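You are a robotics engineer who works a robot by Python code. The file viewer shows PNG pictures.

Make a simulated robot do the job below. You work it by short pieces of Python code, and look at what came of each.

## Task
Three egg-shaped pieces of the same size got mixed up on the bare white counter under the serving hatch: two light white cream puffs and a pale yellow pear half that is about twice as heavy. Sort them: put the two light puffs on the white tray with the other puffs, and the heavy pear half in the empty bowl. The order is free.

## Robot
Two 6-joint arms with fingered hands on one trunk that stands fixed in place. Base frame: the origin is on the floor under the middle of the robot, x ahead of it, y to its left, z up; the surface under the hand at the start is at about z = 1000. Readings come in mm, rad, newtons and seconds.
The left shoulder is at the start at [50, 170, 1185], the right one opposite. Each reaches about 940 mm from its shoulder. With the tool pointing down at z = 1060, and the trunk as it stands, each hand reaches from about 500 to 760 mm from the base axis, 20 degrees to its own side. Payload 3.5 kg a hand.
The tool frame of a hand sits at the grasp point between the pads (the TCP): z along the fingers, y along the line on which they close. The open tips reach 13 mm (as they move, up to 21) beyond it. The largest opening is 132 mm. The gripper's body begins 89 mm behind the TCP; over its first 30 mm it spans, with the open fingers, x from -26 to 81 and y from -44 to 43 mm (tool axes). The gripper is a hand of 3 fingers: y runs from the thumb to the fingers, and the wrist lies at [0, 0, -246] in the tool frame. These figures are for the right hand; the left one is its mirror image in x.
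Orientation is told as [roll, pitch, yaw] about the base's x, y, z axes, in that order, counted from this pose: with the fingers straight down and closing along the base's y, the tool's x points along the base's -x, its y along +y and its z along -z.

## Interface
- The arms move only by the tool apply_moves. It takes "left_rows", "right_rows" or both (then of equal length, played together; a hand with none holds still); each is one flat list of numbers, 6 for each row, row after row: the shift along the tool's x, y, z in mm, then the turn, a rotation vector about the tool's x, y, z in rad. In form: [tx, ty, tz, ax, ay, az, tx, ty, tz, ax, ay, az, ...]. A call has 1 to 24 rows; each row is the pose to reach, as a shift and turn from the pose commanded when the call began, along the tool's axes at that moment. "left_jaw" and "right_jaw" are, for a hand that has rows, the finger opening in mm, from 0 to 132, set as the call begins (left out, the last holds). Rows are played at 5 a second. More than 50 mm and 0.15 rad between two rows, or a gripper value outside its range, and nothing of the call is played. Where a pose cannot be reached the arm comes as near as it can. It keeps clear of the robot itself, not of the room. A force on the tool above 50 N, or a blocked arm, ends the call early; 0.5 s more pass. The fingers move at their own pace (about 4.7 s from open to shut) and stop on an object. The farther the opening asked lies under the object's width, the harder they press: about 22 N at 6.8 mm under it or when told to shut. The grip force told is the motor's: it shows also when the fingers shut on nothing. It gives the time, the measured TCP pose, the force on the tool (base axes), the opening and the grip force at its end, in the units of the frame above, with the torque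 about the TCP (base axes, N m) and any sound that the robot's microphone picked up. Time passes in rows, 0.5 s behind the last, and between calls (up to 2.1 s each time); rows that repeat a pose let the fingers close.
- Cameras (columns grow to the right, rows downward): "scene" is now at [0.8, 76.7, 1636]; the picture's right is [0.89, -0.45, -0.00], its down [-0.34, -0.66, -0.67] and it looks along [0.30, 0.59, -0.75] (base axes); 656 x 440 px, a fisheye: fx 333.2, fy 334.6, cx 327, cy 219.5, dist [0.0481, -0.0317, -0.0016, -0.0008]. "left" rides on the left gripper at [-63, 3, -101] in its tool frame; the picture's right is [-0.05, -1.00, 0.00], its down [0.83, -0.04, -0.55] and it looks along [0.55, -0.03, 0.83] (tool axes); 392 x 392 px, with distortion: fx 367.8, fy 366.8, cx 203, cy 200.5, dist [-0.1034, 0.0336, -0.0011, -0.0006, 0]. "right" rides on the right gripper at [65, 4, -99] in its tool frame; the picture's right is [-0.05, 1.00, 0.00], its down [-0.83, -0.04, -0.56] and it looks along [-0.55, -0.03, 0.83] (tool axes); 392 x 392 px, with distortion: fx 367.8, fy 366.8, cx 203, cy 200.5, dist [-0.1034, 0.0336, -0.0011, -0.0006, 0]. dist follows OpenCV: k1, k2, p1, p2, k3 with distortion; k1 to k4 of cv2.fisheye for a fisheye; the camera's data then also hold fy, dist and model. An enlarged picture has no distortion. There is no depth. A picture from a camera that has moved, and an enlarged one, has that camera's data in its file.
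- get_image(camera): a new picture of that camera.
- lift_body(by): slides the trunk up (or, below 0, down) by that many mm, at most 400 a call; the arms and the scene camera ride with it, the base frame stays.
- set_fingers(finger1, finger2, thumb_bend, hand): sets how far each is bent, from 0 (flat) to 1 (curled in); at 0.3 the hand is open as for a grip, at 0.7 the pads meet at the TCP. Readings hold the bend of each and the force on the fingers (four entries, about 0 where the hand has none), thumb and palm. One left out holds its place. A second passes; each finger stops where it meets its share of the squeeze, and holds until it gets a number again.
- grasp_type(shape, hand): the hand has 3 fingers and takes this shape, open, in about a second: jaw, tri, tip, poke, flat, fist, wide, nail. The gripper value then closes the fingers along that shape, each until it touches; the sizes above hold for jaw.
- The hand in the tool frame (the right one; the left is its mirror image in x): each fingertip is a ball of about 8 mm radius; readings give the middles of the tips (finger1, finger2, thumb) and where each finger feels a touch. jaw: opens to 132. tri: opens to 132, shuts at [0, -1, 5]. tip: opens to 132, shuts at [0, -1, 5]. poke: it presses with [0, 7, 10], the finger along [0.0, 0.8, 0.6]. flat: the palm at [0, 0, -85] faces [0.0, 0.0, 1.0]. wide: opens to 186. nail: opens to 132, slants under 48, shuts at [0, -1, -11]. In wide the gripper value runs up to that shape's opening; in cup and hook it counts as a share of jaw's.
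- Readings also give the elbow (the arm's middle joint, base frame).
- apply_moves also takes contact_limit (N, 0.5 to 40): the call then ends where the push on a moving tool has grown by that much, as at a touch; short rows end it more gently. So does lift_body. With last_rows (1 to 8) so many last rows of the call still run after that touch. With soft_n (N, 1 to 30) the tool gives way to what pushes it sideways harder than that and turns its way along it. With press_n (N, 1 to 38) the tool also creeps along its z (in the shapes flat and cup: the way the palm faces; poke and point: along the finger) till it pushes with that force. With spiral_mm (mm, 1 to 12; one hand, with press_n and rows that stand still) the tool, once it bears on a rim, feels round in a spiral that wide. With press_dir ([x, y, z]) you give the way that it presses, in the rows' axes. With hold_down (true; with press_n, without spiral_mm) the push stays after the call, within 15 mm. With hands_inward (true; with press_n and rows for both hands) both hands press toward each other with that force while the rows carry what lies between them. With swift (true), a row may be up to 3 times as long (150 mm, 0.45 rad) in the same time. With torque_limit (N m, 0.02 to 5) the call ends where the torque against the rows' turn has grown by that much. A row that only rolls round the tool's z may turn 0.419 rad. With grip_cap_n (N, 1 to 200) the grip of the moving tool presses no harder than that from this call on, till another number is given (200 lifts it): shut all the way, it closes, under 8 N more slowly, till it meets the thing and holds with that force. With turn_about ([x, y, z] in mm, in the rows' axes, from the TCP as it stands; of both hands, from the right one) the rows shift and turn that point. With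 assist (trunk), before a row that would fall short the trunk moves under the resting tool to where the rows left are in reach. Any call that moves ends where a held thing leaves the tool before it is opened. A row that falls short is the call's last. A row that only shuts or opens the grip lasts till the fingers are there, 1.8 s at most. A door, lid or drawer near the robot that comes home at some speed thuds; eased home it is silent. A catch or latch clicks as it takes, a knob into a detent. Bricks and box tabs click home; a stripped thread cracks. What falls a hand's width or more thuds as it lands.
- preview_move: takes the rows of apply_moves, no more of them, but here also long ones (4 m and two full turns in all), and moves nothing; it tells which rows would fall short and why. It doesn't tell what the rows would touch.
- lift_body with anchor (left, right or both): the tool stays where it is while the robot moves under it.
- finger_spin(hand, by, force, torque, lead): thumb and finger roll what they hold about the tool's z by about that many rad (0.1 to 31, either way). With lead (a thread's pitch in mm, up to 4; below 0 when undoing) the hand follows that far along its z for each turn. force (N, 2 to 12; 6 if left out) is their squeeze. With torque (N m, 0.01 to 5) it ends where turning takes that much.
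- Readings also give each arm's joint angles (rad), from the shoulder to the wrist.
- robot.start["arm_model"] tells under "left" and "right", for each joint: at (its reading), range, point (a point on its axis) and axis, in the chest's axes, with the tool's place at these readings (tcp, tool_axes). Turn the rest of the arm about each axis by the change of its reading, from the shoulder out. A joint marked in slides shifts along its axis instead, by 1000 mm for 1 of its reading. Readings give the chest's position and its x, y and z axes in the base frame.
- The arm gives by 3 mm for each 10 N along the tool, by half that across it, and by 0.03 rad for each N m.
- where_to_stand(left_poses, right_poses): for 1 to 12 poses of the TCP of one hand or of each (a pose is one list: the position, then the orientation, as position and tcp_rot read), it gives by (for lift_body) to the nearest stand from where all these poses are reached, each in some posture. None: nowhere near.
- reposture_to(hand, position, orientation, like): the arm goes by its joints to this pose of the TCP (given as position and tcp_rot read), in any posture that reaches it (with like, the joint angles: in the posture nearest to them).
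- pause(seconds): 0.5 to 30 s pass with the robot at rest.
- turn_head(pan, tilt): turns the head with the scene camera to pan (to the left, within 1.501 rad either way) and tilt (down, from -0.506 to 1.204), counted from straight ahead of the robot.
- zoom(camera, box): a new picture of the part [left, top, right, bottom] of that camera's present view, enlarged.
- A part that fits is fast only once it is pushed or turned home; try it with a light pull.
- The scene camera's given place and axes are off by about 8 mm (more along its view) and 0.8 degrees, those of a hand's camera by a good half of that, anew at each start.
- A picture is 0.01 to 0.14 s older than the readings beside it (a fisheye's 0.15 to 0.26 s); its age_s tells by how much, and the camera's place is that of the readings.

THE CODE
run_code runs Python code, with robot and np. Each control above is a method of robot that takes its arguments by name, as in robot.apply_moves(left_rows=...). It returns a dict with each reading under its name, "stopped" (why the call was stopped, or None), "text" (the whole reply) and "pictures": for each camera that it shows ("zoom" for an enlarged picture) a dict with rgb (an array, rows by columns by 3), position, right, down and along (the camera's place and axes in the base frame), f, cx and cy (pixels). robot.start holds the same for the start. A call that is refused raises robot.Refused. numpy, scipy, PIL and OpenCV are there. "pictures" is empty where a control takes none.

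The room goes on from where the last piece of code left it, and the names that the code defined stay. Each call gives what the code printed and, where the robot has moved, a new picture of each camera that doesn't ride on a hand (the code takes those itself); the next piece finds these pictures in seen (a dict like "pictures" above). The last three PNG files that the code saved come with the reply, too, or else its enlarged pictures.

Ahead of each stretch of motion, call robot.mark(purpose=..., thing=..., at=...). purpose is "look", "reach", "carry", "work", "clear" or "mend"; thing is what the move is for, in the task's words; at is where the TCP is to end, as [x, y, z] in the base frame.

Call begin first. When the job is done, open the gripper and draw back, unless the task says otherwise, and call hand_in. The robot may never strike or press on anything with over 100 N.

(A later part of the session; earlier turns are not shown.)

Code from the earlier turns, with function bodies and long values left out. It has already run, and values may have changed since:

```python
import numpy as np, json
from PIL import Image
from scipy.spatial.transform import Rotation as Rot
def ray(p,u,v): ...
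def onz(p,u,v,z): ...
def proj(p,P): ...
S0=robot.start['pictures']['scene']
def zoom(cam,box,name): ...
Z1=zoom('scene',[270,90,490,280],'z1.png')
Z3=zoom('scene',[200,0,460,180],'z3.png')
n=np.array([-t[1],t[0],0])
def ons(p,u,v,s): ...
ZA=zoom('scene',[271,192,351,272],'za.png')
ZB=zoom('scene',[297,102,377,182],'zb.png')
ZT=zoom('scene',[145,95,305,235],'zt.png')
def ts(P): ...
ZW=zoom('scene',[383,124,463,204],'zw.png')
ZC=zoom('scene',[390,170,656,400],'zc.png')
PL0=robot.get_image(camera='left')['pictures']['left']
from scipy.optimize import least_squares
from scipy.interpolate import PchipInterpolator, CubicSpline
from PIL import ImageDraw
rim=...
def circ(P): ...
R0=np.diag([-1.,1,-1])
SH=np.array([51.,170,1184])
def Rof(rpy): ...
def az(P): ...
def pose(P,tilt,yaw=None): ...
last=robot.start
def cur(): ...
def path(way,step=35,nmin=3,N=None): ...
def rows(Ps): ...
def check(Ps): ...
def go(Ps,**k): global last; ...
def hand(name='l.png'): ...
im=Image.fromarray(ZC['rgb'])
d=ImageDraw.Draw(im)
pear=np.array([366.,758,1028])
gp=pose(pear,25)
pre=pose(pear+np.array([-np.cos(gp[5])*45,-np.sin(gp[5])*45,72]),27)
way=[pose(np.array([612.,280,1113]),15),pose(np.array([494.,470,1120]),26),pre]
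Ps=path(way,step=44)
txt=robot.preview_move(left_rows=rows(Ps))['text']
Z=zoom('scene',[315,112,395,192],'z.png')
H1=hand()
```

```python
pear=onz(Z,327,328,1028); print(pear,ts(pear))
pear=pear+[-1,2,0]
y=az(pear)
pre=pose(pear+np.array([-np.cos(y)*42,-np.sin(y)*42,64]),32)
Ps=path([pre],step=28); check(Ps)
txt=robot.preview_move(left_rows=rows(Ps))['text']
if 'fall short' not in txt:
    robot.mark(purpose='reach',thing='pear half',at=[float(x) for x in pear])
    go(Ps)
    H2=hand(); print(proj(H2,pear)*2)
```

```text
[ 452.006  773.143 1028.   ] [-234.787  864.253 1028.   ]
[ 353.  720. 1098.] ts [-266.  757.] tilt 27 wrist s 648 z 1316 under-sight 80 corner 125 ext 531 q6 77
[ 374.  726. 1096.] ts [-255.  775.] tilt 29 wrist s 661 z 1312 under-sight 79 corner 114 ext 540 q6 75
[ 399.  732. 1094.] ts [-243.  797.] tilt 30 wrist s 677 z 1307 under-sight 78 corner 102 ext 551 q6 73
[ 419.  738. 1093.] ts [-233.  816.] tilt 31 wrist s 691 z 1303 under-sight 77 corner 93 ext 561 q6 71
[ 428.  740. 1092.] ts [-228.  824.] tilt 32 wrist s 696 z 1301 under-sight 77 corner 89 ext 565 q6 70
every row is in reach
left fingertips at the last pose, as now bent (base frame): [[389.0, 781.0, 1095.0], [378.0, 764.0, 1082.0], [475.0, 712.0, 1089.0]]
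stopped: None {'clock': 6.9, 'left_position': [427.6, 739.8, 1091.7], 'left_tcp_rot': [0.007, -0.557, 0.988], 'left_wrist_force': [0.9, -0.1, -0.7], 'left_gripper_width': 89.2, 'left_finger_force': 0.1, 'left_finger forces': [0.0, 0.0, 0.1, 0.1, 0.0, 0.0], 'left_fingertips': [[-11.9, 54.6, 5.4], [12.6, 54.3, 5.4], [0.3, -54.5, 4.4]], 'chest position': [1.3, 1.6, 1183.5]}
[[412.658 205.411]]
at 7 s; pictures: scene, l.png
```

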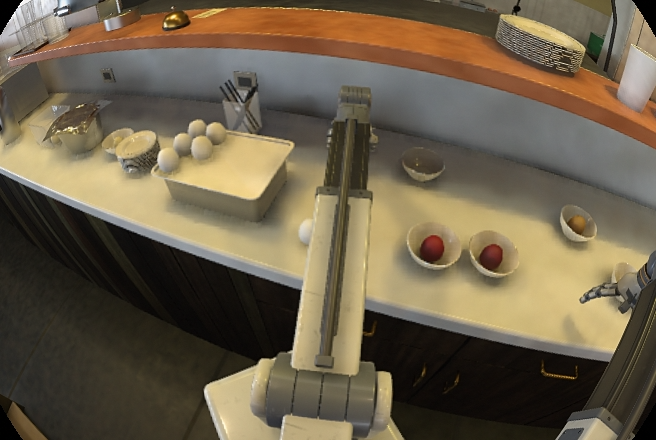

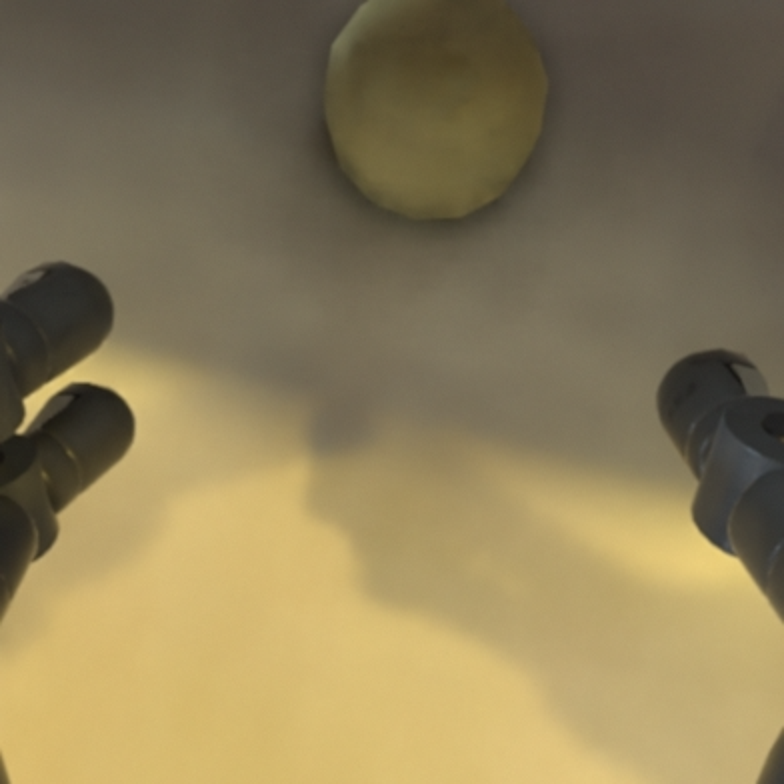

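```python
def tri(rs):
    A=sum(np.eye(3)-np.outer(d,d) for o,d in rs); b=sum((np.eye(3)-np.outer(d,d))@o for o,d in rs); P=np.linalg.solve(A,b)
    return P,[float(np.linalg.norm(np.cross(P-o,d))) for o,d in rs]
def cone(p,pts,sc=2):
    D=np.array([ray(p,(u+.5)/sc-.5,(v+.5)/sc-.5)[1] for u,v in pts]); a=np.linalg.lstsq(D,np.ones(len(D)),rcond=None)[0]
    k=np.linalg.norm(a); return np.array(p['position'],float),a/k,np.sqrt(1-1/k**2)
o,d,sn=cone(H2,[(331,43),(324,100),(336,155),(365,199),(400,215),(432,220),(465,215),(505,193),(537,145),(548,88),(536,40)])
print(o,d,sn)
for z in (1035,1028,1020,1010,1000):
    L=(z-o[2])/d[2]; P=o+L*d
    o1,d1=ray(H1,338,2.0)
    print(z,P,'diam',2*L*sn,'H1 edge dist',np.linalg.norm(np.cross(P-o1,d1)))
print(tri([(o,d),ray(Z,327,328)]))
c=cur(); Rc=Rof(c[3:]); print('tips',proj(H2,[c[:3]+Rc@np.array(x) for x in last['left_fingertips']])*2)
S=seen['scene']
Zs=zoom('scene',[305,70,405,170],'z.png')
im=Image.fromarray(Zs['rgb']); dr=ImageDraw.Draw(im); w=c[:3]-246*Rc[:,2]
for yy in (-34,0,34):
    pts=proj(Zs,[w+yy*Rc[:,1]+30*(np.cos(a)*Rc[:,0]+np.sin(a)*Rc[:,2]) for a in np.linspace(0,6.3,40)]); dr.line([tuple(x) for x in pts],fill='red')
for x in last['left_fingertips']:
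    u,v=proj(Zs,c[:3]+Rc@np.array(x))[0]; dr.ellipse([u-16,v-16,u+16,v+16],outline='red')
im.save('z.png')
Zr=zoom('scene',[560,250,640,330],'zr.png')
im=Image.fromarray(Zr['rgb']); dr=ImageDraw.Draw(im)
for x in last['right_fingertips']:
    u,v=proj(Zr,np.array(last['right_position'])+Rof(last['right_tcp_rot'])@np.array(x))[0]; dr.ellipse([u-16,v-16,u+16,v+16],outline='red')
im.save('zr.png')
```

```text
[ 424.4  741.  1210.1] [ 0.226  0.274 -0.935] 0.14445233746495842
1035 [ 466.784  792.359 1035.   ] diam 54.121734121811826 H1 edge dist 31.088172393580944
1028 [ 468.478  794.412 1028.   ] diam 56.28536712496821 H1 edge dist 30.525243442583413
1020 [ 470.414  796.759 1020.   ] diam 58.758090557146936 H1 edge dist 30.027855833839293
1010 [ 472.835  799.692 1010.   ] diam 61.84899484737034 H1 edge dist 29.636208872373512
1000 [ 475.255  802.625 1000.   ] diam 64.93989913759376 H1 edge dist 29.509406521414853
(array([ 473.494,  803.115, 1001.155]), [1.6943589063839306, 1.6943589063838815])
tips [[ 73.33  278.711]
 [101.335 405.65 ]
 [727.9   377.496]]
at 7 s; pictures: z.png, zr.png
```

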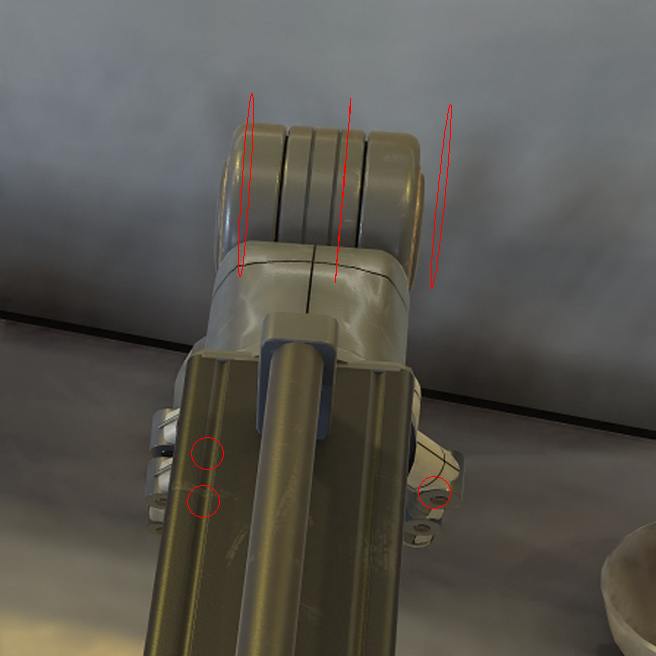

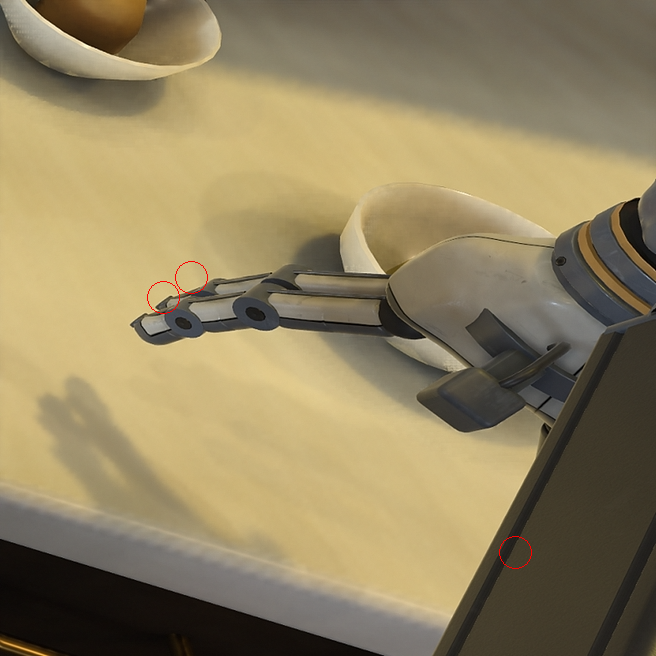

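```python
def corr(p,x):
    q=dict(p); M=np.array([p['right'],p['down'],p['along']]).T
    M2=M@Rot.from_rotvec(x[3:6]).as_matrix()
    q['position']=np.array(p['position'])+M@x[:3]; q['right'],q['down'],q['along']=M2.T; return q
c2=cur(); R2=Rof(c2[3:]); tipsL=[c2[:3]+R2@np.array(x) for x in [[-12,54.4,5.2],[12,54.4,5.2],[0,-54.5,4.4]]]
tipsR=[np.array(last['right_position'])+Rof(last['right_tcp_rot'])@np.array(x) for x in [[12,74,5],[-12,74,5]]]
w2=c2[:3]-246*R2[:,2]
sil=[(324,100),(336,155),(365,199),(400,215),(432,220),(465,215),(505,193),(537,145),(548,88)]
def dist(p,u,v,P): o,d=ray(p,u,v); return np.linalg.norm(np.cross(P-o,d))
def res(x):
    xs,xh,P,r=x[:6],x[6:12],x[12:15],x[15]
    e=list(xs[:3]/[5,5,8])+list(xs[3:]/0.009)+list(xh[:3]/[3,3,4])+list(xh[3:]/0.005)
    e+=list(((proj(corr(H2,xh),tipsL)*2+.5-np.array([(62,312),(88,428),(710,402)]))/5).ravel())
    e+=list((proj(corr(Zs,xs),w2)[0]-[321,222])/4)
    e+=list((proj(corr(Zs,xs),tipsL[2])[0]-[415,531])/8)
    e+=list(((proj(corr(Zr,xs),tipsR)-np.array([(150,328),(176,309)]))/5).ravel())
    e+=[(dist(corr(H2,xh),u/2-.25,v/2-.25,P)-r)/1 for u,v in sil]
    e+=[(dist(corr(H1,xh),338,2.5,P)-r)/1.5]
    e+=list((proj(corr(Z,xs),P)[0]-[327,332])/5)
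    e+=[(r/((P-Z['position'])@Z['along'])*2447.2-67.5)/2]
    return np.array(e)
sol=least_squares(res,np.r_[np.zeros(12),468,794,1028,28],x_scale=np.r_[[5]*3,[.01]*3,[5]*3,[.01]*3,[5]*4])
cov=np.linalg.inv(sol.jac.T@sol.jac)
print(sol.x,np.sqrt(np.diag(cov)),sol.fun.round(1))
xs,xh=sol.x[:6],sol.x[6:12]
ze=sol.x[14]
for nme,Zx,u,v,w in [('A',ZA,333,334,183),('B',ZB,346,234,131)]:
    P=onz(corr(Zx,xs),u,v,ze); print(nme,P,ts(P),w*((P-Zx['position'])@Zx['along'])/Zx['f'])
for z in (1050,1055,1060): print(z,circ(np.array([onz(corr(ZW,xs),u,v,z) for u,v in rim])))
# counter height from its front edge and from the shadow corner
for z in (990,1000,1010):
    print(z,[ts(onz(corr(PL0,xh),u,v,z)) for u,v in [(145,390),(388,261)]],[ts(onz(corr(Zr,xs),u,v,z)) for u,v in [(0,533),(380,655)]], ts(onz(corr(H1,xh),97,160,z)),ts(onz(corr(Z1,xs),116,328,z)))
```

```text
[   6.171   -3.235    3.177    0.011    0.004   -0.009    2.594   -4.299
   -1.438    0.001    0.001    0.001  475.124  798.435 1020.468   28.733] [3.366 3.879 2.584 0.005 0.004 0.003 0.876 0.767 1.123 0.005 0.005 0.004
 1.213 1.438 3.612 0.659] [ 1.2 -0.6  0.4  1.2  0.5 -1.   0.9 -1.4 -0.4  0.3  0.3  0.3 -0.1 -0.7
  0.1  0.3 -0.1  0.   0.7  0.6  0.3 -1.1  0.1 -0.4  0.2 -0.3  0.1 -0.3
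  0.8  0.1 -0.1 -0.2 -0.2 -0.5  0.6  0.2 -0.9 -0.1  0.4]
A [ 212.342  555.615 1020.468] [-247.559  540.843 1020.468] 60.370791921662935
B [ 494.735  936.017 1020.468] [-321.035 1008.874 1020.468] 59.887938741799886
1050 (array([616.362, 638.003]), np.float64(65.51451395456189), np.float64(0.5192213293436498))
1055 (array([611.172, 633.222]), np.float64(64.95531027509118), np.float64(0.5147894796617749))
1060 (array([605.983, 628.442]), np.float64(64.39610659562328), np.float64(0.5103576299798819))
990 [array([115.676, 421.584, 990.   ]), array([382.935, 425.528, 990.   ])] [array([369.505, 408.395, 990.   ]), array([541.865, 405.804, 990.   ])] [-331.193  741.584  990.   ] [-333.773  757.926  990.   ]
1000 [array([ 130.261,  433.509, 1000.   ]), array([ 383.927,  437.252, 1000.   ])] [array([ 362.997,  403.013, 1000.   ]), array([ 532.687,  400.461, 1000.   ])] [-328.801  742.523 1000.   ] [-329.375  747.128 1000.   ]
1010 [array([ 144.847,  445.433, 1010.   ]), array([ 384.918,  448.976, 1010.   ])] [array([ 356.488,  397.63 , 1010.   ]), array([ 523.509,  395.119, 1010.   ])] [-326.408  743.462 1010.   ] [-324.977  736.329 1010.   ]
at 7 s; pictures: none, as the robot has not moved
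```

```python
pear=np.array([475,798.3,1024.])
g=pose(pear,29); g[:3]-=5*Rof(g[3:])[:,2]
Ps=path([g],step=24); check(Ps)
robot.mark(purpose='reach',thing='pear half',at=[float(x) for x in g[:3]])
go(Ps,left_jaw=82)
H3=corr(hand(),xh); print(proj(H3,pear)*2)
Z3c=corr(Z3,xs); Z1c=corr(Z1,xs)
sw2=onz(Z1c,328,190,1000)@n; zt2=ons(Z3c,328,155,sw2)[2]; sf2=onz(Z3c,328,239,zt2)@n; print('wall',sw2,'shelf',sf2,ons(Z3c,328,285,sf2), onz(Z3c,640,279,zt2)@n)
```

```text
[ 430.  743. 1088.] ts [-229.  827.] tilt 32 wrist s 701 z 1297 under-sight 78 corner 87 ext 569 q6 70
[ 437.  751. 1079.] ts [-230.  838.] tilt 31 wrist s 713 z 1289 under-sight 82 corner 85 ext 579 q6 69
[ 446.  762. 1067.] ts [-231.  852.] tilt 31 wrist s 729 z 1278 under-sight 86 corner 86 ext 593 q6 68
[ 456.  774. 1053.] ts [-233.  867.] tilt 30 wrist s 747 z 1266 under-sight 91 corner 91 ext 609 q6 68
[ 465.  785. 1041.] ts [-235.  882.] tilt 30 wrist s 763 z 1255 under-sight 95 corner 100 ext 624 q6 67
[ 471.  793. 1032.] ts [-236.  892.] tilt 29 wrist s 774 z 1247 under-sight 99 corner 108 ext 635 q6 67
[ 474.  796. 1028.] ts [-236.  896.] tilt 29 wrist s 779 z 1244 under-sight 100 corner 111 ext 639 q6 66
every row is in reach
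left fingertips at the last pose, as now bent (base frame): [[437.0, 838.0, 1031.0], [425.0, 821.0, 1019.0], [521.0, 768.0, 1027.0]]
stopped: None {'clock': 8.7, 'left_position': [475.3, 795.2, 1029.9], 'left_tcp_rot': [0.0, -0.511, 0.974], 'left_wrist_force': [-0.2, 0.6, 0.1], 'left_gripper_width': 79.0, 'left_finger_force': 0.0, 'left_finger forces': [0.0, 0.0, 0.0, 0.1, 0.0, 0.0], 'left_fingertips': [[-11.8, 48.1, 4.5], [11.6, 48.1, 4.7], [0.2, -49.7, 3.3]], 'chest position': [1.3, 1.7, 1183.5]}
[[384.287 397.904]]
wall 1092.6378507828047 shelf 783.3873091232854 [ 359.961  751.448 1360.811] 780.2264470377921
at 9 s; pictures: scene, l.png
```

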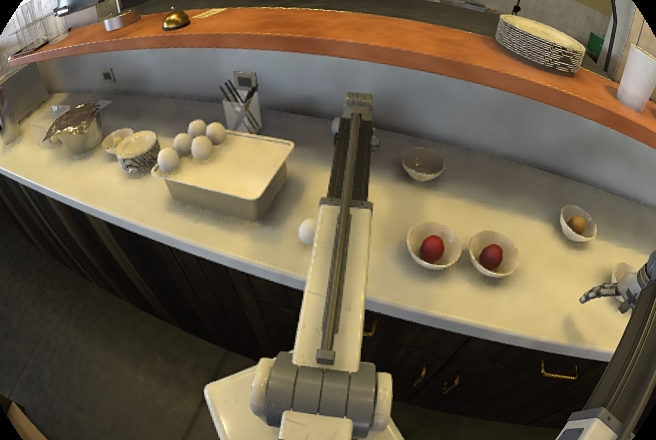

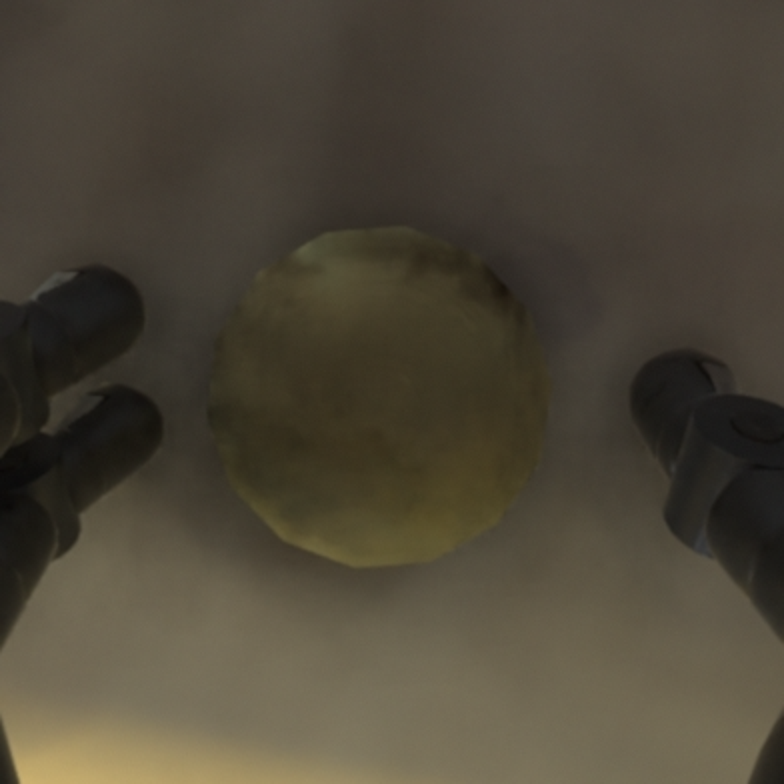

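```python
o3,d3,s3=cone(H3,[(208,410),(222,335),(260,272),(325,233),(400,226),(470,251),(525,305),(550,390),(540,455),(497,525),(440,558),(370,568),(285,541),(232,482)])
o2,d2,s2=cone(corr(H2,xh),sil)
sl=least_squares(lambda r:(o3+d3*r[0]/s3)-(o2+d2*r[0]/s2),[28.]); r_=sl.x[0]; Pc=o3+d3*r_/s3
c=cur(); loc=Rof(c[3:]).T@(Pc-c[:3]); print(r_,sl.fun,Pc,'tool',loc, tri([(o2,d2),(o3,d3)]))
```

```text
28.37128254103108 [0.264 1.238 1.402] [ 474.583  798.917 1025.301] tool [-0.081  2.681  5.318] (array([ 474.649,  798.52 , 1021.623]), [0.2883112318754358, 0.2883112318756514])
at 9 s; pictures: none, as the robot has not moved
```

```python
g=cur(); g[:3]+=Rof(g[3:])@np.array([0,1.8,2.0])
robot.mark(purpose='reach',thing='pear half',at=[float(x) for x in g[:3]])
go([g]*5,left_jaw=0,grip_cap_n=6)
print(last['text'])
H4=corr(hand(),xh)
```

```text
stopped: None {'clock': 10.1, 'left_position': [473.0, 797.8, 1028.0], 'left_tcp_rot': [-0.001, -0.51, 0.972], 'left_wrist_force': [0.0, 0.5, -0.1], 'left_gripper_width': 50.4, 'left_finger_force': 3.3, 'left_finger forces': [1.0, 0.9, 0.0, 0.0, 1.5, 0.0], 'left_fingertips': [[-12.3, 31.8, 5.6], [12.1, 33.9, 5.4], [0.4, -35.4, 3.5]], 'chest position': [1.2, 1.7, 1183.5]}
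left_touch: [[-9.1, 25.9, 4.1], [9.7, 27.8, 7.7], [-0.1, -27.6, 5.1]]
clock: 10.1
left_position: [473.0, 797.8, 1028.0]
left_tcp_rot: [-0.001, -0.51, 0.972]
left_wrist_force: [0.0, 0.5, -0.1]
left_mean force: [0.26, -0.22, 0.21]
left_moment: [0.03, -0.01, -0.03]
left_gripper_width: 50.4
left_finger_force: 3.3
left_shape: jaw
left_bend: [0.55, 0.54, 0.55]
left_finger forces: [1.0, 0.9, 0.0, 0.0, 1.5, 0.0]
left_fingertips: [[-12.3, 31.8, 5.6], [12.1, 33.9, 5.4], [0.4, -35.4, 3.5]]
left_touch: [[-9.1, 25.9, 4.1], [9.7, 27.8, 7.7], [-0.1, -27.6, 5.1]]
left_joint angles: [0.977, 1.663, 0.0, 0.218, 0.003, -1.152, 1.566]
left_elbow: [351.1, 614.6, 1236.8]
right_position: [663.7, -13.4, 1078.9]
right_tcp_rot: [-0.001, 0.001, -0.001]
right_wrist_force: [0.3, -0.1, 0.4]
right_mean force: [-0.11, -0.05, -0.05]
right_moment: [-0.01, 0.02, -0.01]
right_gripper_width: 131.9
right_finger_force: 0.1
right_shape: jaw
right_bend: [0.3, 0.3, 0.3]
right_finger forces: [0.1, 0.0, 0.0, 0.0, 0.0, 0.1]
right_fingertips: [[12.0, 74.2, 5.7], [-12.3, 74.2, 4.5], [0.3, -75.3, 3.7]]
right_joint angles: [-0.25, 1.792, 0.0, 0.229, 0.0, -1.794, -1.321]
right_elbow: [568.9, -39.0, 1302.9]
left joints allow a turn about the tool's z of: [4.538, -1.396]
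trunk travel left (down, up): [-670.0, 40.0]
chest position: [1.2, 1.7, 1183.5]
chest axes: [[1.0, 0.0, -0.0009], [0.0, 1.0, -0.0009], [0.0009, 0.0009, 1.0]]
head pan, tilt: [1.101, 0.84]
at 10 s; pictures: scene, l.png
```

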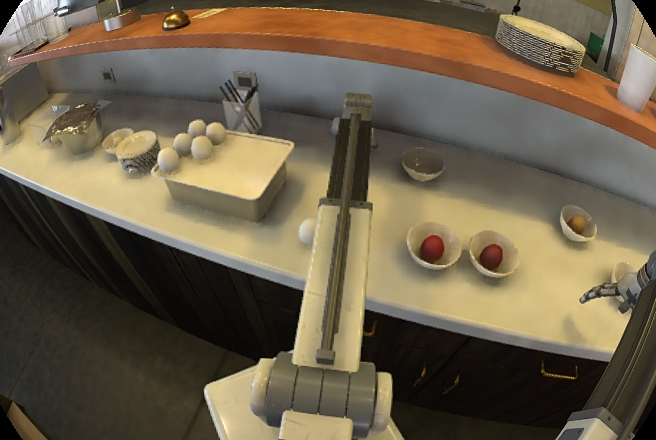

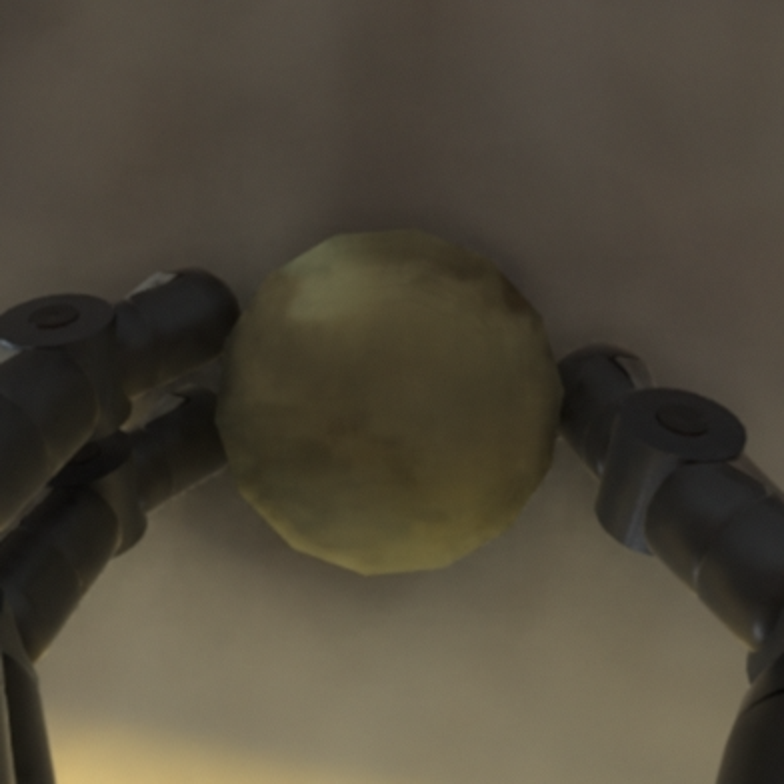

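```python
def check(Ps,v=True):
    m=[]
    for p in Ps:
        w=p[:3]-246*Rof(p[3:])[:,2]; s=w@n; d=w-SH
        q6=np.degrees(np.arccos(Rof(p[3:])[:,2]@d/np.linalg.norm(d)))
        cl=np.hypot(max(778-s,0),max(1358-w[2],0)); m.append(cl)
        if v: print(p[:3].round(0),'ts',ts(p[:3])[:2].round(0),'tilt %.0f wrist s %.0f z %.0f shelf %.0f ext %.0f q6 %.0f'%(-np.degrees(p[4]),s,w[2],cl,np.linalg.norm(d),q6))
    txt=robot.preview_move(left_rows=rows(Ps))['text']; print(txt,'min shelf',min(m))
    return 'fall short' not in txt and min(m)>65
c=cur(); gpear=c.copy()
bowl=np.array([607.,629,1057]); yb=az(bowl); ub=np.array([np.cos(yb),np.sin(yb),0])
top=pose(np.r_[bowl[:2],1103]-5*ub,35)
way=[pose(c[:3]+[1,-6,35],31),pose(np.array([520.,738,1100]),36),top]
Ps=path(way,step=30)
if check(Ps):
    robot.mark(purpose='carry',thing='pear half',at=[606.,628.,1038.])
    go(Ps)
    H5=corr(hand(),xh)
    Z5=corr(zoom('scene',[370,100,490,220],'z.png'),xs)
```

```text
[ 473.  798. 1033.] ts [-238.  896.] tilt 29 wrist s 778 z 1247 shelf 111 ext 639 q6 66
[ 473.  796. 1046.] ts [-236.  896.] tilt 30 wrist s 775 z 1259 shelf 99 ext 637 q6 67
[ 474.  792. 1062.] ts [-233.  893.] tilt 31 wrist s 769 z 1273 shelf 85 ext 632 q6 67
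[ 481.  782. 1077.] ts [-221.  891.] tilt 33 wrist s 761 z 1285 shelf 75 ext 624 q6 67
[ 498.  763. 1092.] ts [-195.  890.] tilt 35 wrist s 751 z 1294 shelf 69 ext 612 q6 66
[ 518.  740. 1100.] ts [-164.  888.] tilt 36 wrist s 745 z 1299 shelf 68 ext 604 q6 65
[ 536.  718. 1101.] ts [-137.  885.] tilt 36 wrist s 741 z 1300 shelf 69 ext 599 q6 65
[ 553.  696. 1102.] ts [-109.  882.] tilt 36 wrist s 738 z 1301 shelf 70 ext 594 q6 65
[ 568.  675. 1103.] ts [-83. 878.] tilt 36 wrist s 735 z 1302 shelf 71 ext 591 q6 66
[ 582.  656. 1103.] ts [-60. 875.] tilt 36 wrist s 732 z 1303 shelf 72 ext 589 q6 66
[ 593.  640. 1103.] ts [-41. 872.] tilt 35 wrist s 730 z 1304 shelf 73 ext 588 q6 66
[ 601.  630. 1103.] ts [-28. 870.] tilt 35 wrist s 729 z 1304 shelf 73 ext 587 q6 67
[ 603.  626. 1103.] ts [-24. 869.] tilt 35 wrist s 728 z 1305 shelf 73 ext 587 q6 67
every row is in reach
left fingertips at the last pose, as now bent (base frame): [[593.0, 660.0, 1106.0], [577.0, 649.0, 1093.0], [628.0, 602.0, 1101.0]] min shelf 67.8882595642668
stopped: None {'clock': 13.7, 'left_position': [605.1, 627.0, 1103.9], 'left_tcp_rot': [-0.004, -0.609, 0.697], 'left_wrist_force': [-0.3, -1.4, 0.2], 'left_gripper_width': 50.3, 'left_finger_force': 5.8, 'left_finger forces': [2.4, 2.4, 0.0, 0.0, 4.9, 0.0], 'left_fingertips': [[-12.3, 31.8, 5.6], [12.1, 33.9, 5.4], [-0.3, -33.5, 3.6]], 'chest position': [1.4, 1.6, 1183.5]}
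left_touch: [[-9.7, 26.0, 3.4], [10.0, 28.3, 5.8], [-0.5, -27.2, 4.3]]
at 14 s; pictures: scene, l.png, z.png
```

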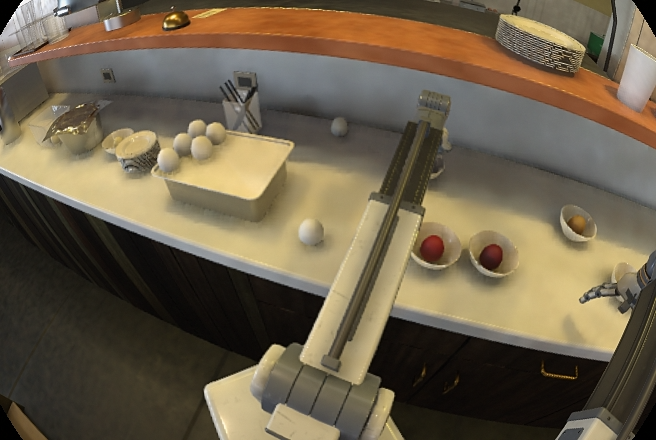

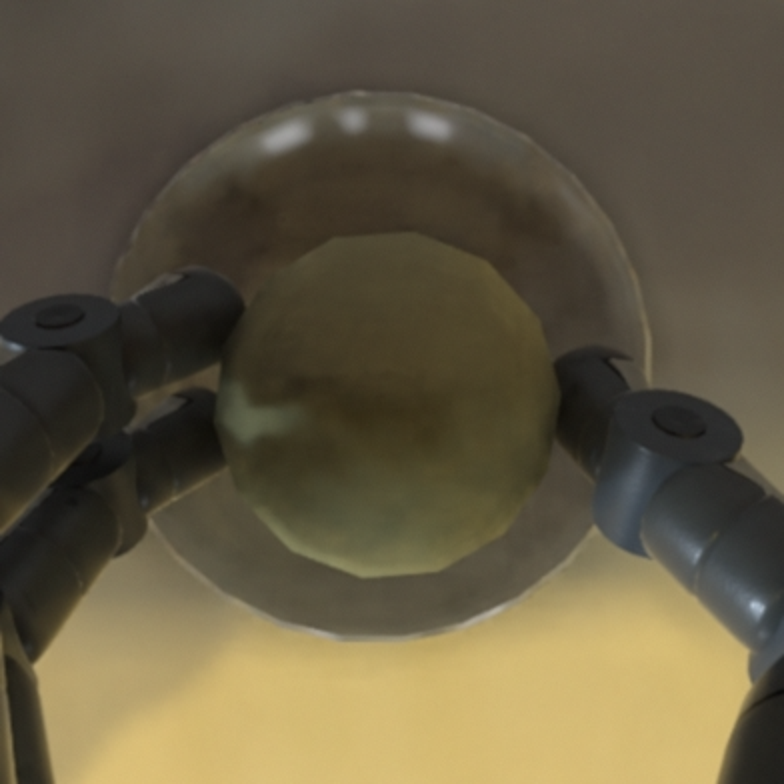

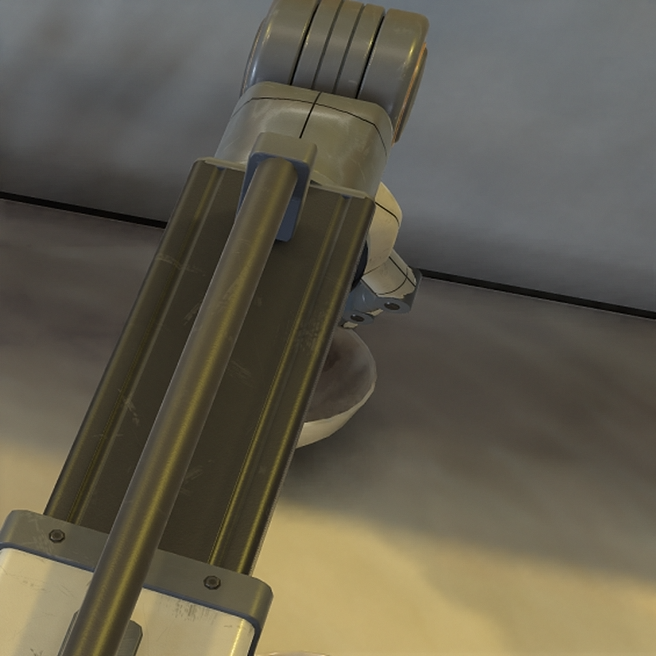

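```python
rim2=[(115,275),(145,212),(200,153),(270,110),(360,91),(440,99),(520,133),(590,194),(635,270),(651,360),(590,533),(520,600),(450,630),(375,641),(300,631),(220,593),(155,528)]
for z in (1045,1050,1055,1060): print(z,circ(np.array([onz(H5,u/2-.25,v/2-.25,z) for u,v in rim2])),circ(np.array([onz(corr(ZW,xs),u,v,z) for u,v in rim])))
o5,d5,s5=cone(H5,[(216,425),(270,275),(335,237),(410,232),(482,257),(535,312),(560,400),(507,532),(448,567),(375,577),(295,551),(242,493)])
c=cur(); eloc=Rof(c[3:]).T@(o5+d5*28.4/s5-c[:3]); print(eloc)
# outer profile of the bowl from its silhouette
ZWc=corr(ZW,xs); cb=circ(np.array([onz(ZWc,u,v,1054) for u,v in rim]))[0]
silb=[(150,330),(160,375),(190,413),(235,452),(266,467),(297,474),(325,471),(370,459),(415,442),(450,410),(476,384)]
for z in range(994,1056,5): print(z,round(min(np.linalg.norm(onz(ZWc,u,v,z)[:2]-cb) for u,v in silb),1),end='; ')
```

```text
1045 (array([611.388, 637.516]), np.float64(67.96573036429376), np.float64(0.2794073397352825)) (array([621.552, 642.783]), np.float64(66.07371763402918), np.float64(0.5236531790255387))
1050 (array([611.113, 637.241]), np.float64(66.0621445478852), np.float64(0.27158169222041356)) (array([616.362, 638.003]), np.float64(65.51451395456189), np.float64(0.5192213293436498))
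1055 (array([610.838, 636.965]), np.float64(64.1585587314696), np.float64(0.2637560447055705)) (array([611.172, 633.222]), np.float64(64.95531027509118), np.float64(0.5147894796617749))
1060 (array([610.563, 636.69 ]), np.float64(62.25497291506359), np.float64(0.2559303971907066)) (array([605.983, 628.442]), np.float64(64.39610659562328), np.float64(0.5103576299798819))
[1.552 1.485 2.769]
994 22.2; 999 28.4; 1004 33.7; 1009 39.3; 1014 44.4; 1019 48.0; 1024 52.2; 1029 56.8; 1034 60.1; 1039 61.3; 1044 62.5; 1049 64.3; 1054 66.7;
at 14 s; pictures: none, as the robot has not moved
```

```python
bowl=np.array([611.,637,1053])
g=pose(np.array([611.5,637.3,1042.]),22); g[:3]-=Rof(g[3:])@eloc
Ps=path([g],step=18)
if check(Ps):
    robot.mark(purpose='carry',thing='pear half',at=[float(g[0]),float(g[1]),1035.])
    go(Ps)
    if last['stopped'] is None and last['left_wrist_force'][2]<2:
        Ps=[g-np.array([0,0,dz,0,0,0]) for dz in (2.5,5,7,8.5,10,11.5,13,14.5)]
        go(Ps,contact_limit=1.5)
    H6=corr(hand(),xh)
```

```text
[ 606.  628. 1101.] ts [-23. 872.] tilt 34 wrist s 734 z 1304 shelf 70 ext 593 q6 68
[ 607.  629. 1092.] ts [-24. 873.] tilt 32 wrist s 742 z 1300 shelf 68 ext 600 q6 69
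[ 608.  631. 1081.] ts [-24. 876.] tilt 30 wrist s 754 z 1294 shelf 68 ext 611 q6 71
[ 610.  633. 1068.] ts [-24. 878.] tilt 27 wrist s 767 z 1287 shelf 72 ext 622 q6 72
[ 611.  635. 1057.] ts [-24. 881.] tilt 25 wrist s 779 z 1281 shelf 77 ext 633 q6 74
[ 612.  636. 1048.] ts [-25. 882.] tilt 23 wrist s 788 z 1275 shelf 83 ext 641 q6 75
[ 613.  636. 1045.] ts [-25. 883.] tilt 22 wrist s 791 z 1273 shelf 85 ext 644 q6 76
every row is in reach
left fingertips at the last pose, as now bent (base frame): [[601.0, 670.0, 1045.0], [583.0, 657.0, 1036.0], [634.0, 612.0, 1041.0]] min shelf 67.99793380278402
stopped: None {'clock': 15.5, 'left_position': [610.9, 637.2, 1046.3], 'left_tcp_rot': [0.002, -0.386, 0.693], 'left_wrist_force': [0.2, -0.1, 0.0], 'left_gripper_width': 50.3, 'left_finger_force': 6.1, 'left_finger forces': [2.3, 3.3, 0.1, 0.0, 5.0, 0.1], 'left_fingertips': [[-12.3, 31.8, 5.6], [12.1, 33.9, 5.4], [-0.3, -33.5, 3.6]], 'chest position': [1.5, 1.5, 1183.5]}
left_touch: [[-9.3, 25.9, 4.1], [10.3, 27.4, 6.0], [0.7, -26.6, 4.3]]
stopped: stopped in row 7 (left hand): the force on the tool changed by as much as was asked; the commanded pose now lies on the row's line, as far along as the tool got {'clock': 17.4, 'left_position': [611.7, 636.7, 1035.5], 'left_tcp_rot': [0.004, -0.388, 0.693], 'left_wrist_force': [0.9, -0.1, -0.6], 'left_gripper_width': 50.2, 'left_finger_force': 6.7, 'left_finger forces': [2.4, 3.2, 0.0, 0.1, 5.3, 0.1], 'left_fingertips': [[-11.8, 31.2, 4.9], [11.7, 32.9, 5.9], [-0.3, -33.5, 3.6]], 'chest position': [1.5, 1.6, 1183.4]}
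left_touch: [[-9.9, 24.4, 4.5], [10.1, 26.7, 5.1], [0.8, -27.0, 4.0]]
at 17 s; pictures: scene, l.png
```

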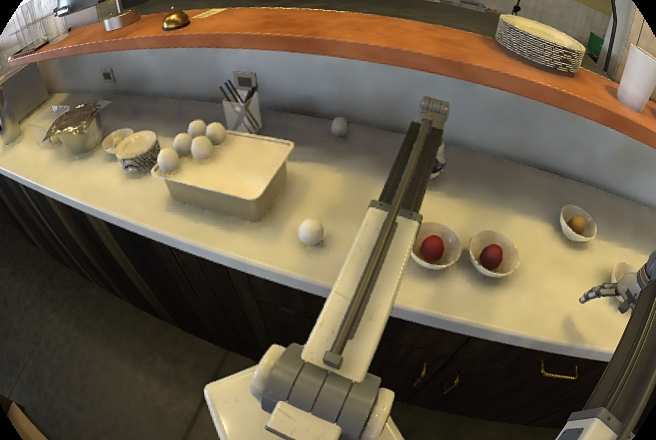

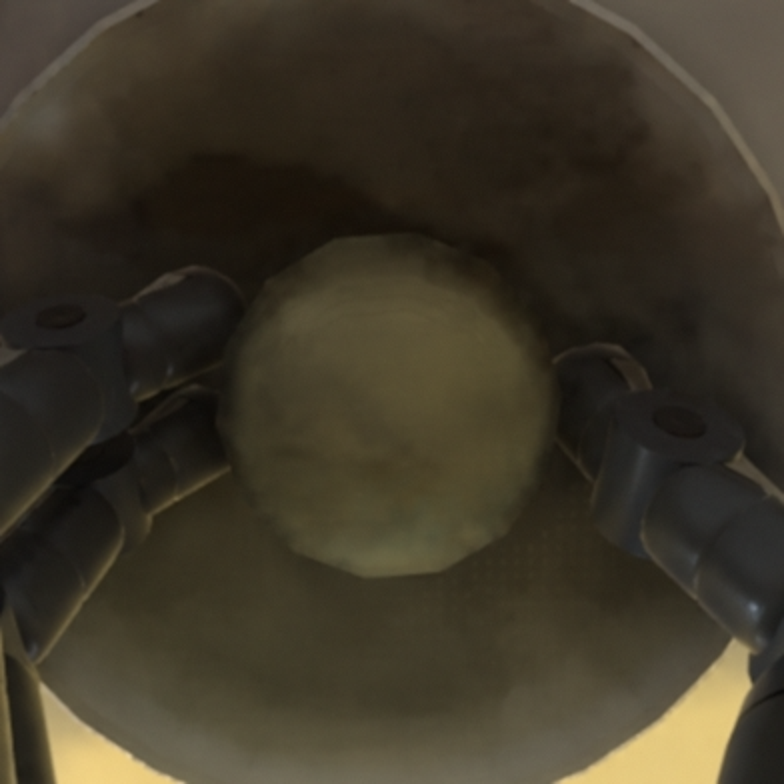

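```python
rim3=[(0,115),(40,66),(110,5),(598,0),(650,35),(715,98),(775,185),(735,640),(660,718),(600,755),(540,780),(160,775),(100,738),(45,690)]
for z in (1050,1053,1056): print(z,circ(np.array([onz(H6,u/2-.25,v/2-.25,z) for u,v in rim3])))
ZB2=corr(zoom('scene',[297,102,377,182],'zb.png'),xs)
ZA2=corr(zoom('scene',[271,192,351,272],'za.png'),xs)
ZT2=corr(zoom('scene',[145,95,305,235],'zt.png'),xs)
ZTc=corr(ZT,xs)
B=[onz(ZTc,u,v,997) for u,v in [(157,473),(490,557),(592,402)]]
print('base',[ts(b) for b in B], ts((B[0]+B[2])/2))
for z in (1100,1105,1110,1115):
    Rm=[onz(ZTc,u,v,z) for u,v in [(61,372),(480,473),(612,277)]]
    print(z,[ts(b) for b in Rm],ts((Rm[0]+Rm[2])/2))
for u,v,w in [(134,325,95),(193,269,88),(272,286,89),(324,234,86),(248,214,80)]:
    P=onz(ZTc,u,v,1130); print(P,ts(P))
```

```text
1050 (array([609.672, 640.526]), np.float64(66.11460713685976), np.float64(0.4780326528014511))
1053 (array([610.297, 640.951]), np.float64(64.15453512818233), np.float64(0.4638606193799245))
1056 (array([610.922, 641.375]), np.float64(62.19446311949461), np.float64(0.4496885859584513))
base [array([-686.278,  542.214,  997.   ]), array([-399.175,  548.149,  997.   ]), array([-398.149,  733.95 ,  997.   ])] [-542.213  638.082  997.   ]
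1100 [array([-714.921,  529.453, 1100.   ]), array([-383.086,  534.711, 1100.   ]), array([-387.546,  770.047, 1100.   ])] [-551.233  649.75  1100.   ]
1105 [array([-708.714,  525.077, 1105.   ]), array([-379.975,  530.286, 1105.   ]), array([-384.393,  763.426, 1105.   ])] [-546.553  644.252 1105.   ]
1110 [array([-702.506,  520.702, 1110.   ]), array([-376.864,  525.861, 1110.   ]), array([-381.241,  756.805, 1110.   ])] [-541.873  638.754 1110.   ]
1115 [array([-696.299,  516.326, 1115.   ]), array([-373.753,  521.437, 1115.   ]), array([-378.088,  750.185, 1115.   ])] [-537.194  633.255 1115.   ]
[ -64.399  869.227 1130.   ] [-665.217  563.195 1130.   ]
[ -15.287  922.031 1130.   ] [-668.47   635.234 1130.   ]
[  33.065  874.181 1130.   ] [-600.451  636.196 1130.   ]
[  83.798  926.296 1130.   ] [-602.076  708.908 1130.   ]
[  36.604  981.09  1130.   ] [-674.237  713.64  1130.   ]
at 17 s; pictures: zb.png, za.png, zt.png
```

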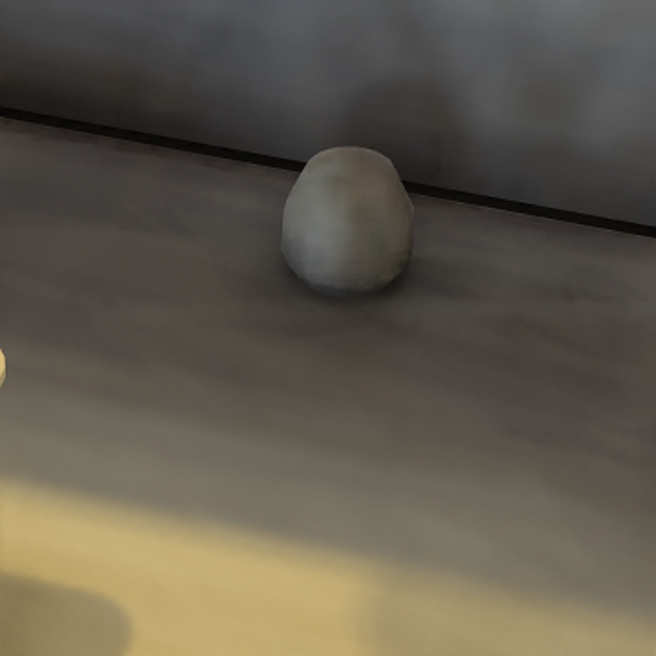

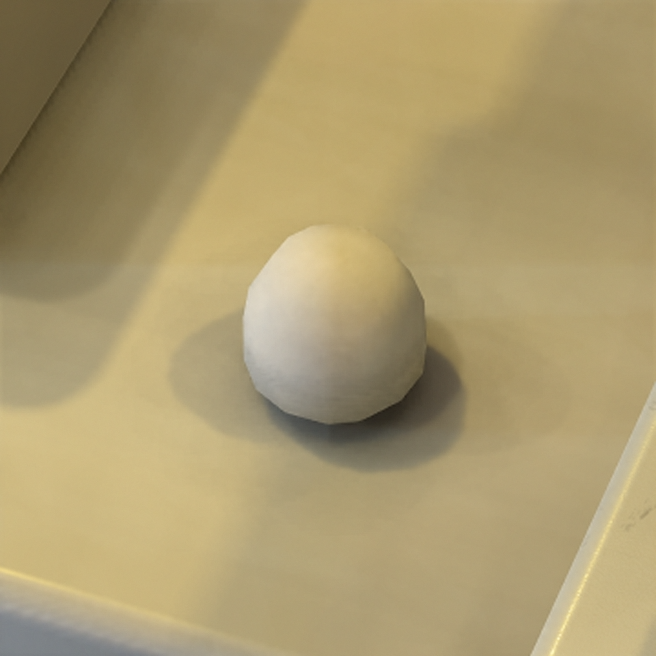

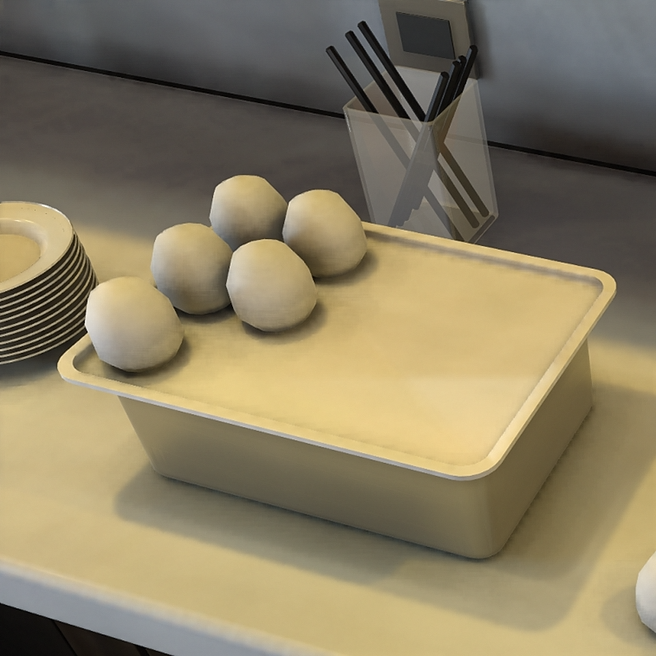

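```python
c=cur(); Rc=Rof(c[3:])
rel=c.copy(); rel[:3]+=-1.0*Rc[:,1]+0.7*ub
out=pose(np.array([606.,637,1090]),33)
Pu=path([pose(rel[:3]+[-1,0,28],26),out],step=20)
Ps=[rel,rel]+list(Pu)
if check(Ps):
    robot.mark(purpose='clear',thing='pear half',at=[float(x) for x in out[:3]])
    go(Ps,left_jaw=60)
    H7=corr(hand('l0.png'),xh)
```

```text
[ 613.  636. 1035.] ts [-24. 883.] tilt 22 wrist s 790 z 1263 shelf 95 ext 642 q6 75
[ 613.  636. 1035.] ts [-24. 883.] tilt 22 wrist s 790 z 1263 shelf 95 ext 642 q6 75
[ 612.  637. 1041.] ts [-25. 883.] tilt 23 wrist s 787 z 1268 shelf 90 ext 640 q6 75
[ 612.  636. 1054.] ts [-25. 882.] tilt 25 wrist s 781 z 1278 shelf 80 ext 634 q6 74
[ 612.  636. 1068.] ts [-25. 882.] tilt 27 wrist s 771 z 1288 shelf 71 ext 626 q6 73
[ 610.  637. 1080.] ts [-27. 881.] tilt 30 wrist s 760 z 1294 shelf 67 ext 616 q6 71
[ 607.  637. 1088.] ts [-29. 879.] tilt 32 wrist s 749 z 1296 shelf 68 ext 606 q6 69
[ 606.  637. 1090.] ts [-30. 879.] tilt 33 wrist s 745 z 1296 shelf 70 ext 602 q6 68
every row is in reach
left fingertips at the last pose, as now bent (base frame): [[597.0, 669.0, 1091.0], [581.0, 657.0, 1078.0], [631.0, 612.0, 1086.0]] min shelf 66.77555247732056
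stopped: None {'clock': 19.3, 'left_position': [607.9, 637.5, 1089.6], 'left_tcp_rot': [-0.005, -0.572, 0.705], 'left_wrist_force': [-0.3, -0.7, 0.2], 'left_gripper_width': 59.4, 'left_finger_force': 0.0, 'left_finger forces': [0.0, 0.0, 0.1, 0.0, 0.1, 0.0], 'left_fingertips': [[-11.5, 36.4, 4.3], [11.5, 37.7, 5.6], [0.5, -38.6, 3.9]], 'chest position': [1.4, 1.6, 1183.5]}
at 19 s; pictures: scene, l0.png
```

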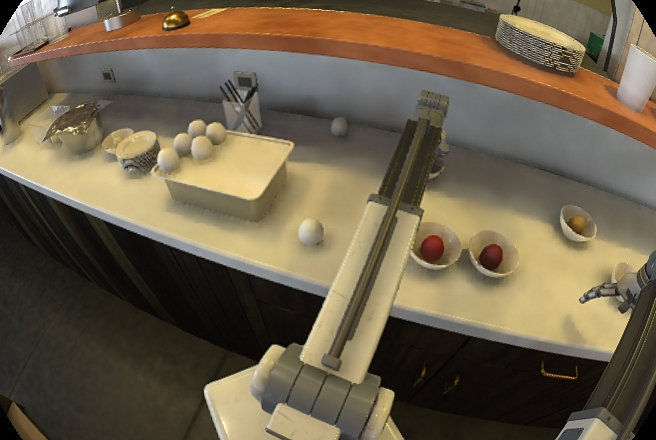

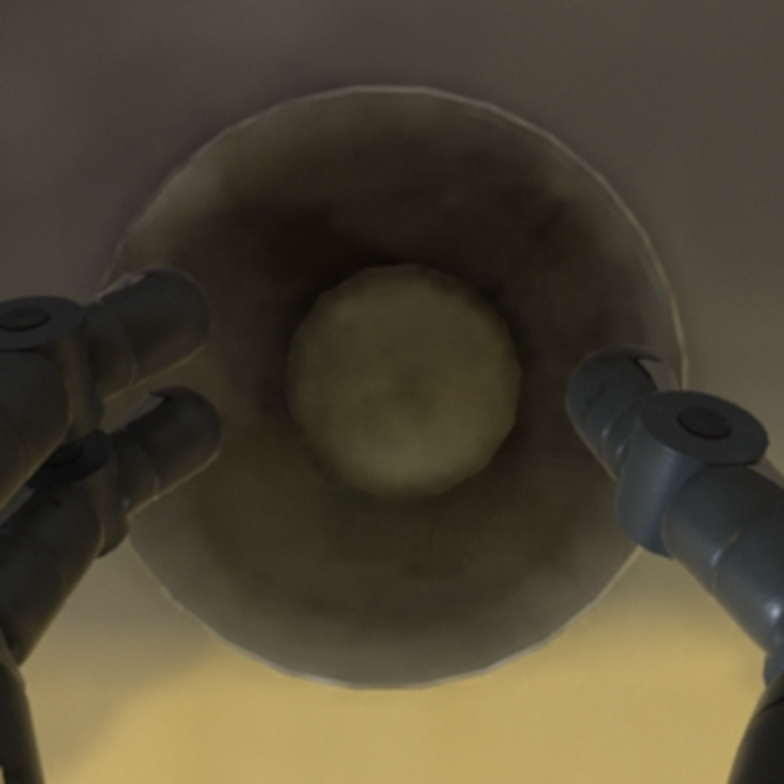

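```python
pB=onz(ZB2,347,234,1024); print(pB)
y=az(pB); uB=np.array([np.cos(y),np.sin(y),0])
pre=pose(pB-48*uB+[0,0,48],53)
Ps=path([pose(np.array([548.,750,1092]),43),pre],step=40)
if check(Ps):
    robot.mark(purpose='reach',thing='cream puff at the back',at=[float(x) for x in pB])
    go(Ps,left_jaw=84)
    H8=corr(hand(),xh); print(proj(H8,pB)*2)
```

```text
[ 491.897  930.619 1024.   ]
[ 605.  644. 1090.] ts [-35. 882.] tilt 33 wrist s 747 z 1295 shelf 70 ext 604 q6 67
[ 596.  660. 1091.] ts [-53. 888.] tilt 35 wrist s 747 z 1292 shelf 73 ext 602 q6 65
[ 583.  684. 1092.] ts [-79. 896.] tilt 37 wrist s 747 z 1287 shelf 77 ext 600 q6 63
[ 567.  715. 1092.] ts [-112.  905.] tilt 40 wrist s 747 z 1280 shelf 83 ext 600 q6 59
[ 549.  748. 1092.] ts [-149.  916.] tilt 43 wrist s 749 z 1272 shelf 90 ext 602 q6 56
[ 530.  782. 1091.] ts [-186.  926.] tilt 46 wrist s 752 z 1263 shelf 98 ext 607 q6 52
[ 511.  815. 1087.] ts [-223.  936.] tilt 48 wrist s 756 z 1252 shelf 109 ext 613 q6 48
[ 494.  844. 1082.] ts [-256.  944.] tilt 50 wrist s 760 z 1240 shelf 120 ext 621 q6 45
[ 481.  868. 1077.] ts [-282.  951.] tilt 52 wrist s 764 z 1230 shelf 129 ext 628 q6 43
[ 471.  883. 1073.] ts [-300.  955.] tilt 53 wrist s 766 z 1223 shelf 136 ext 634 q6 41
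[ 468.  889. 1072.] ts [-306.  957.] tilt 53 wrist s 767 z 1220 shelf 138 ext 636 q6 40
every row is in reach
left fingertips at the last pose, as now bent (base frame): [[442.0, 917.0, 1078.0], [434.0, 905.0, 1058.0], [504.0, 872.0, 1069.0]] min shelf 69.64320182158991
stopped: None {'clock': 22.6, 'left_position': [468.7, 887.5, 1072.4], 'left_tcp_rot': [0.001, -0.925, 1.041], 'left_wrist_force': [0.1, -0.3, -0.5], 'left_gripper_width': 80.6, 'left_finger_force': 0.1, 'left_finger forces': [0.0, 0.0, 0.0, 0.1, 0.0, 0.0], 'left_fingertips': [[-12.6, 49.7, 5.2], [11.9, 49.5, 4.4], [0.0, -50.3, 3.6]], 'chest position': [1.2, 1.8, 1183.5]}
[[394.589 285.065]]
at 23 s; pictures: scene, l.png
```

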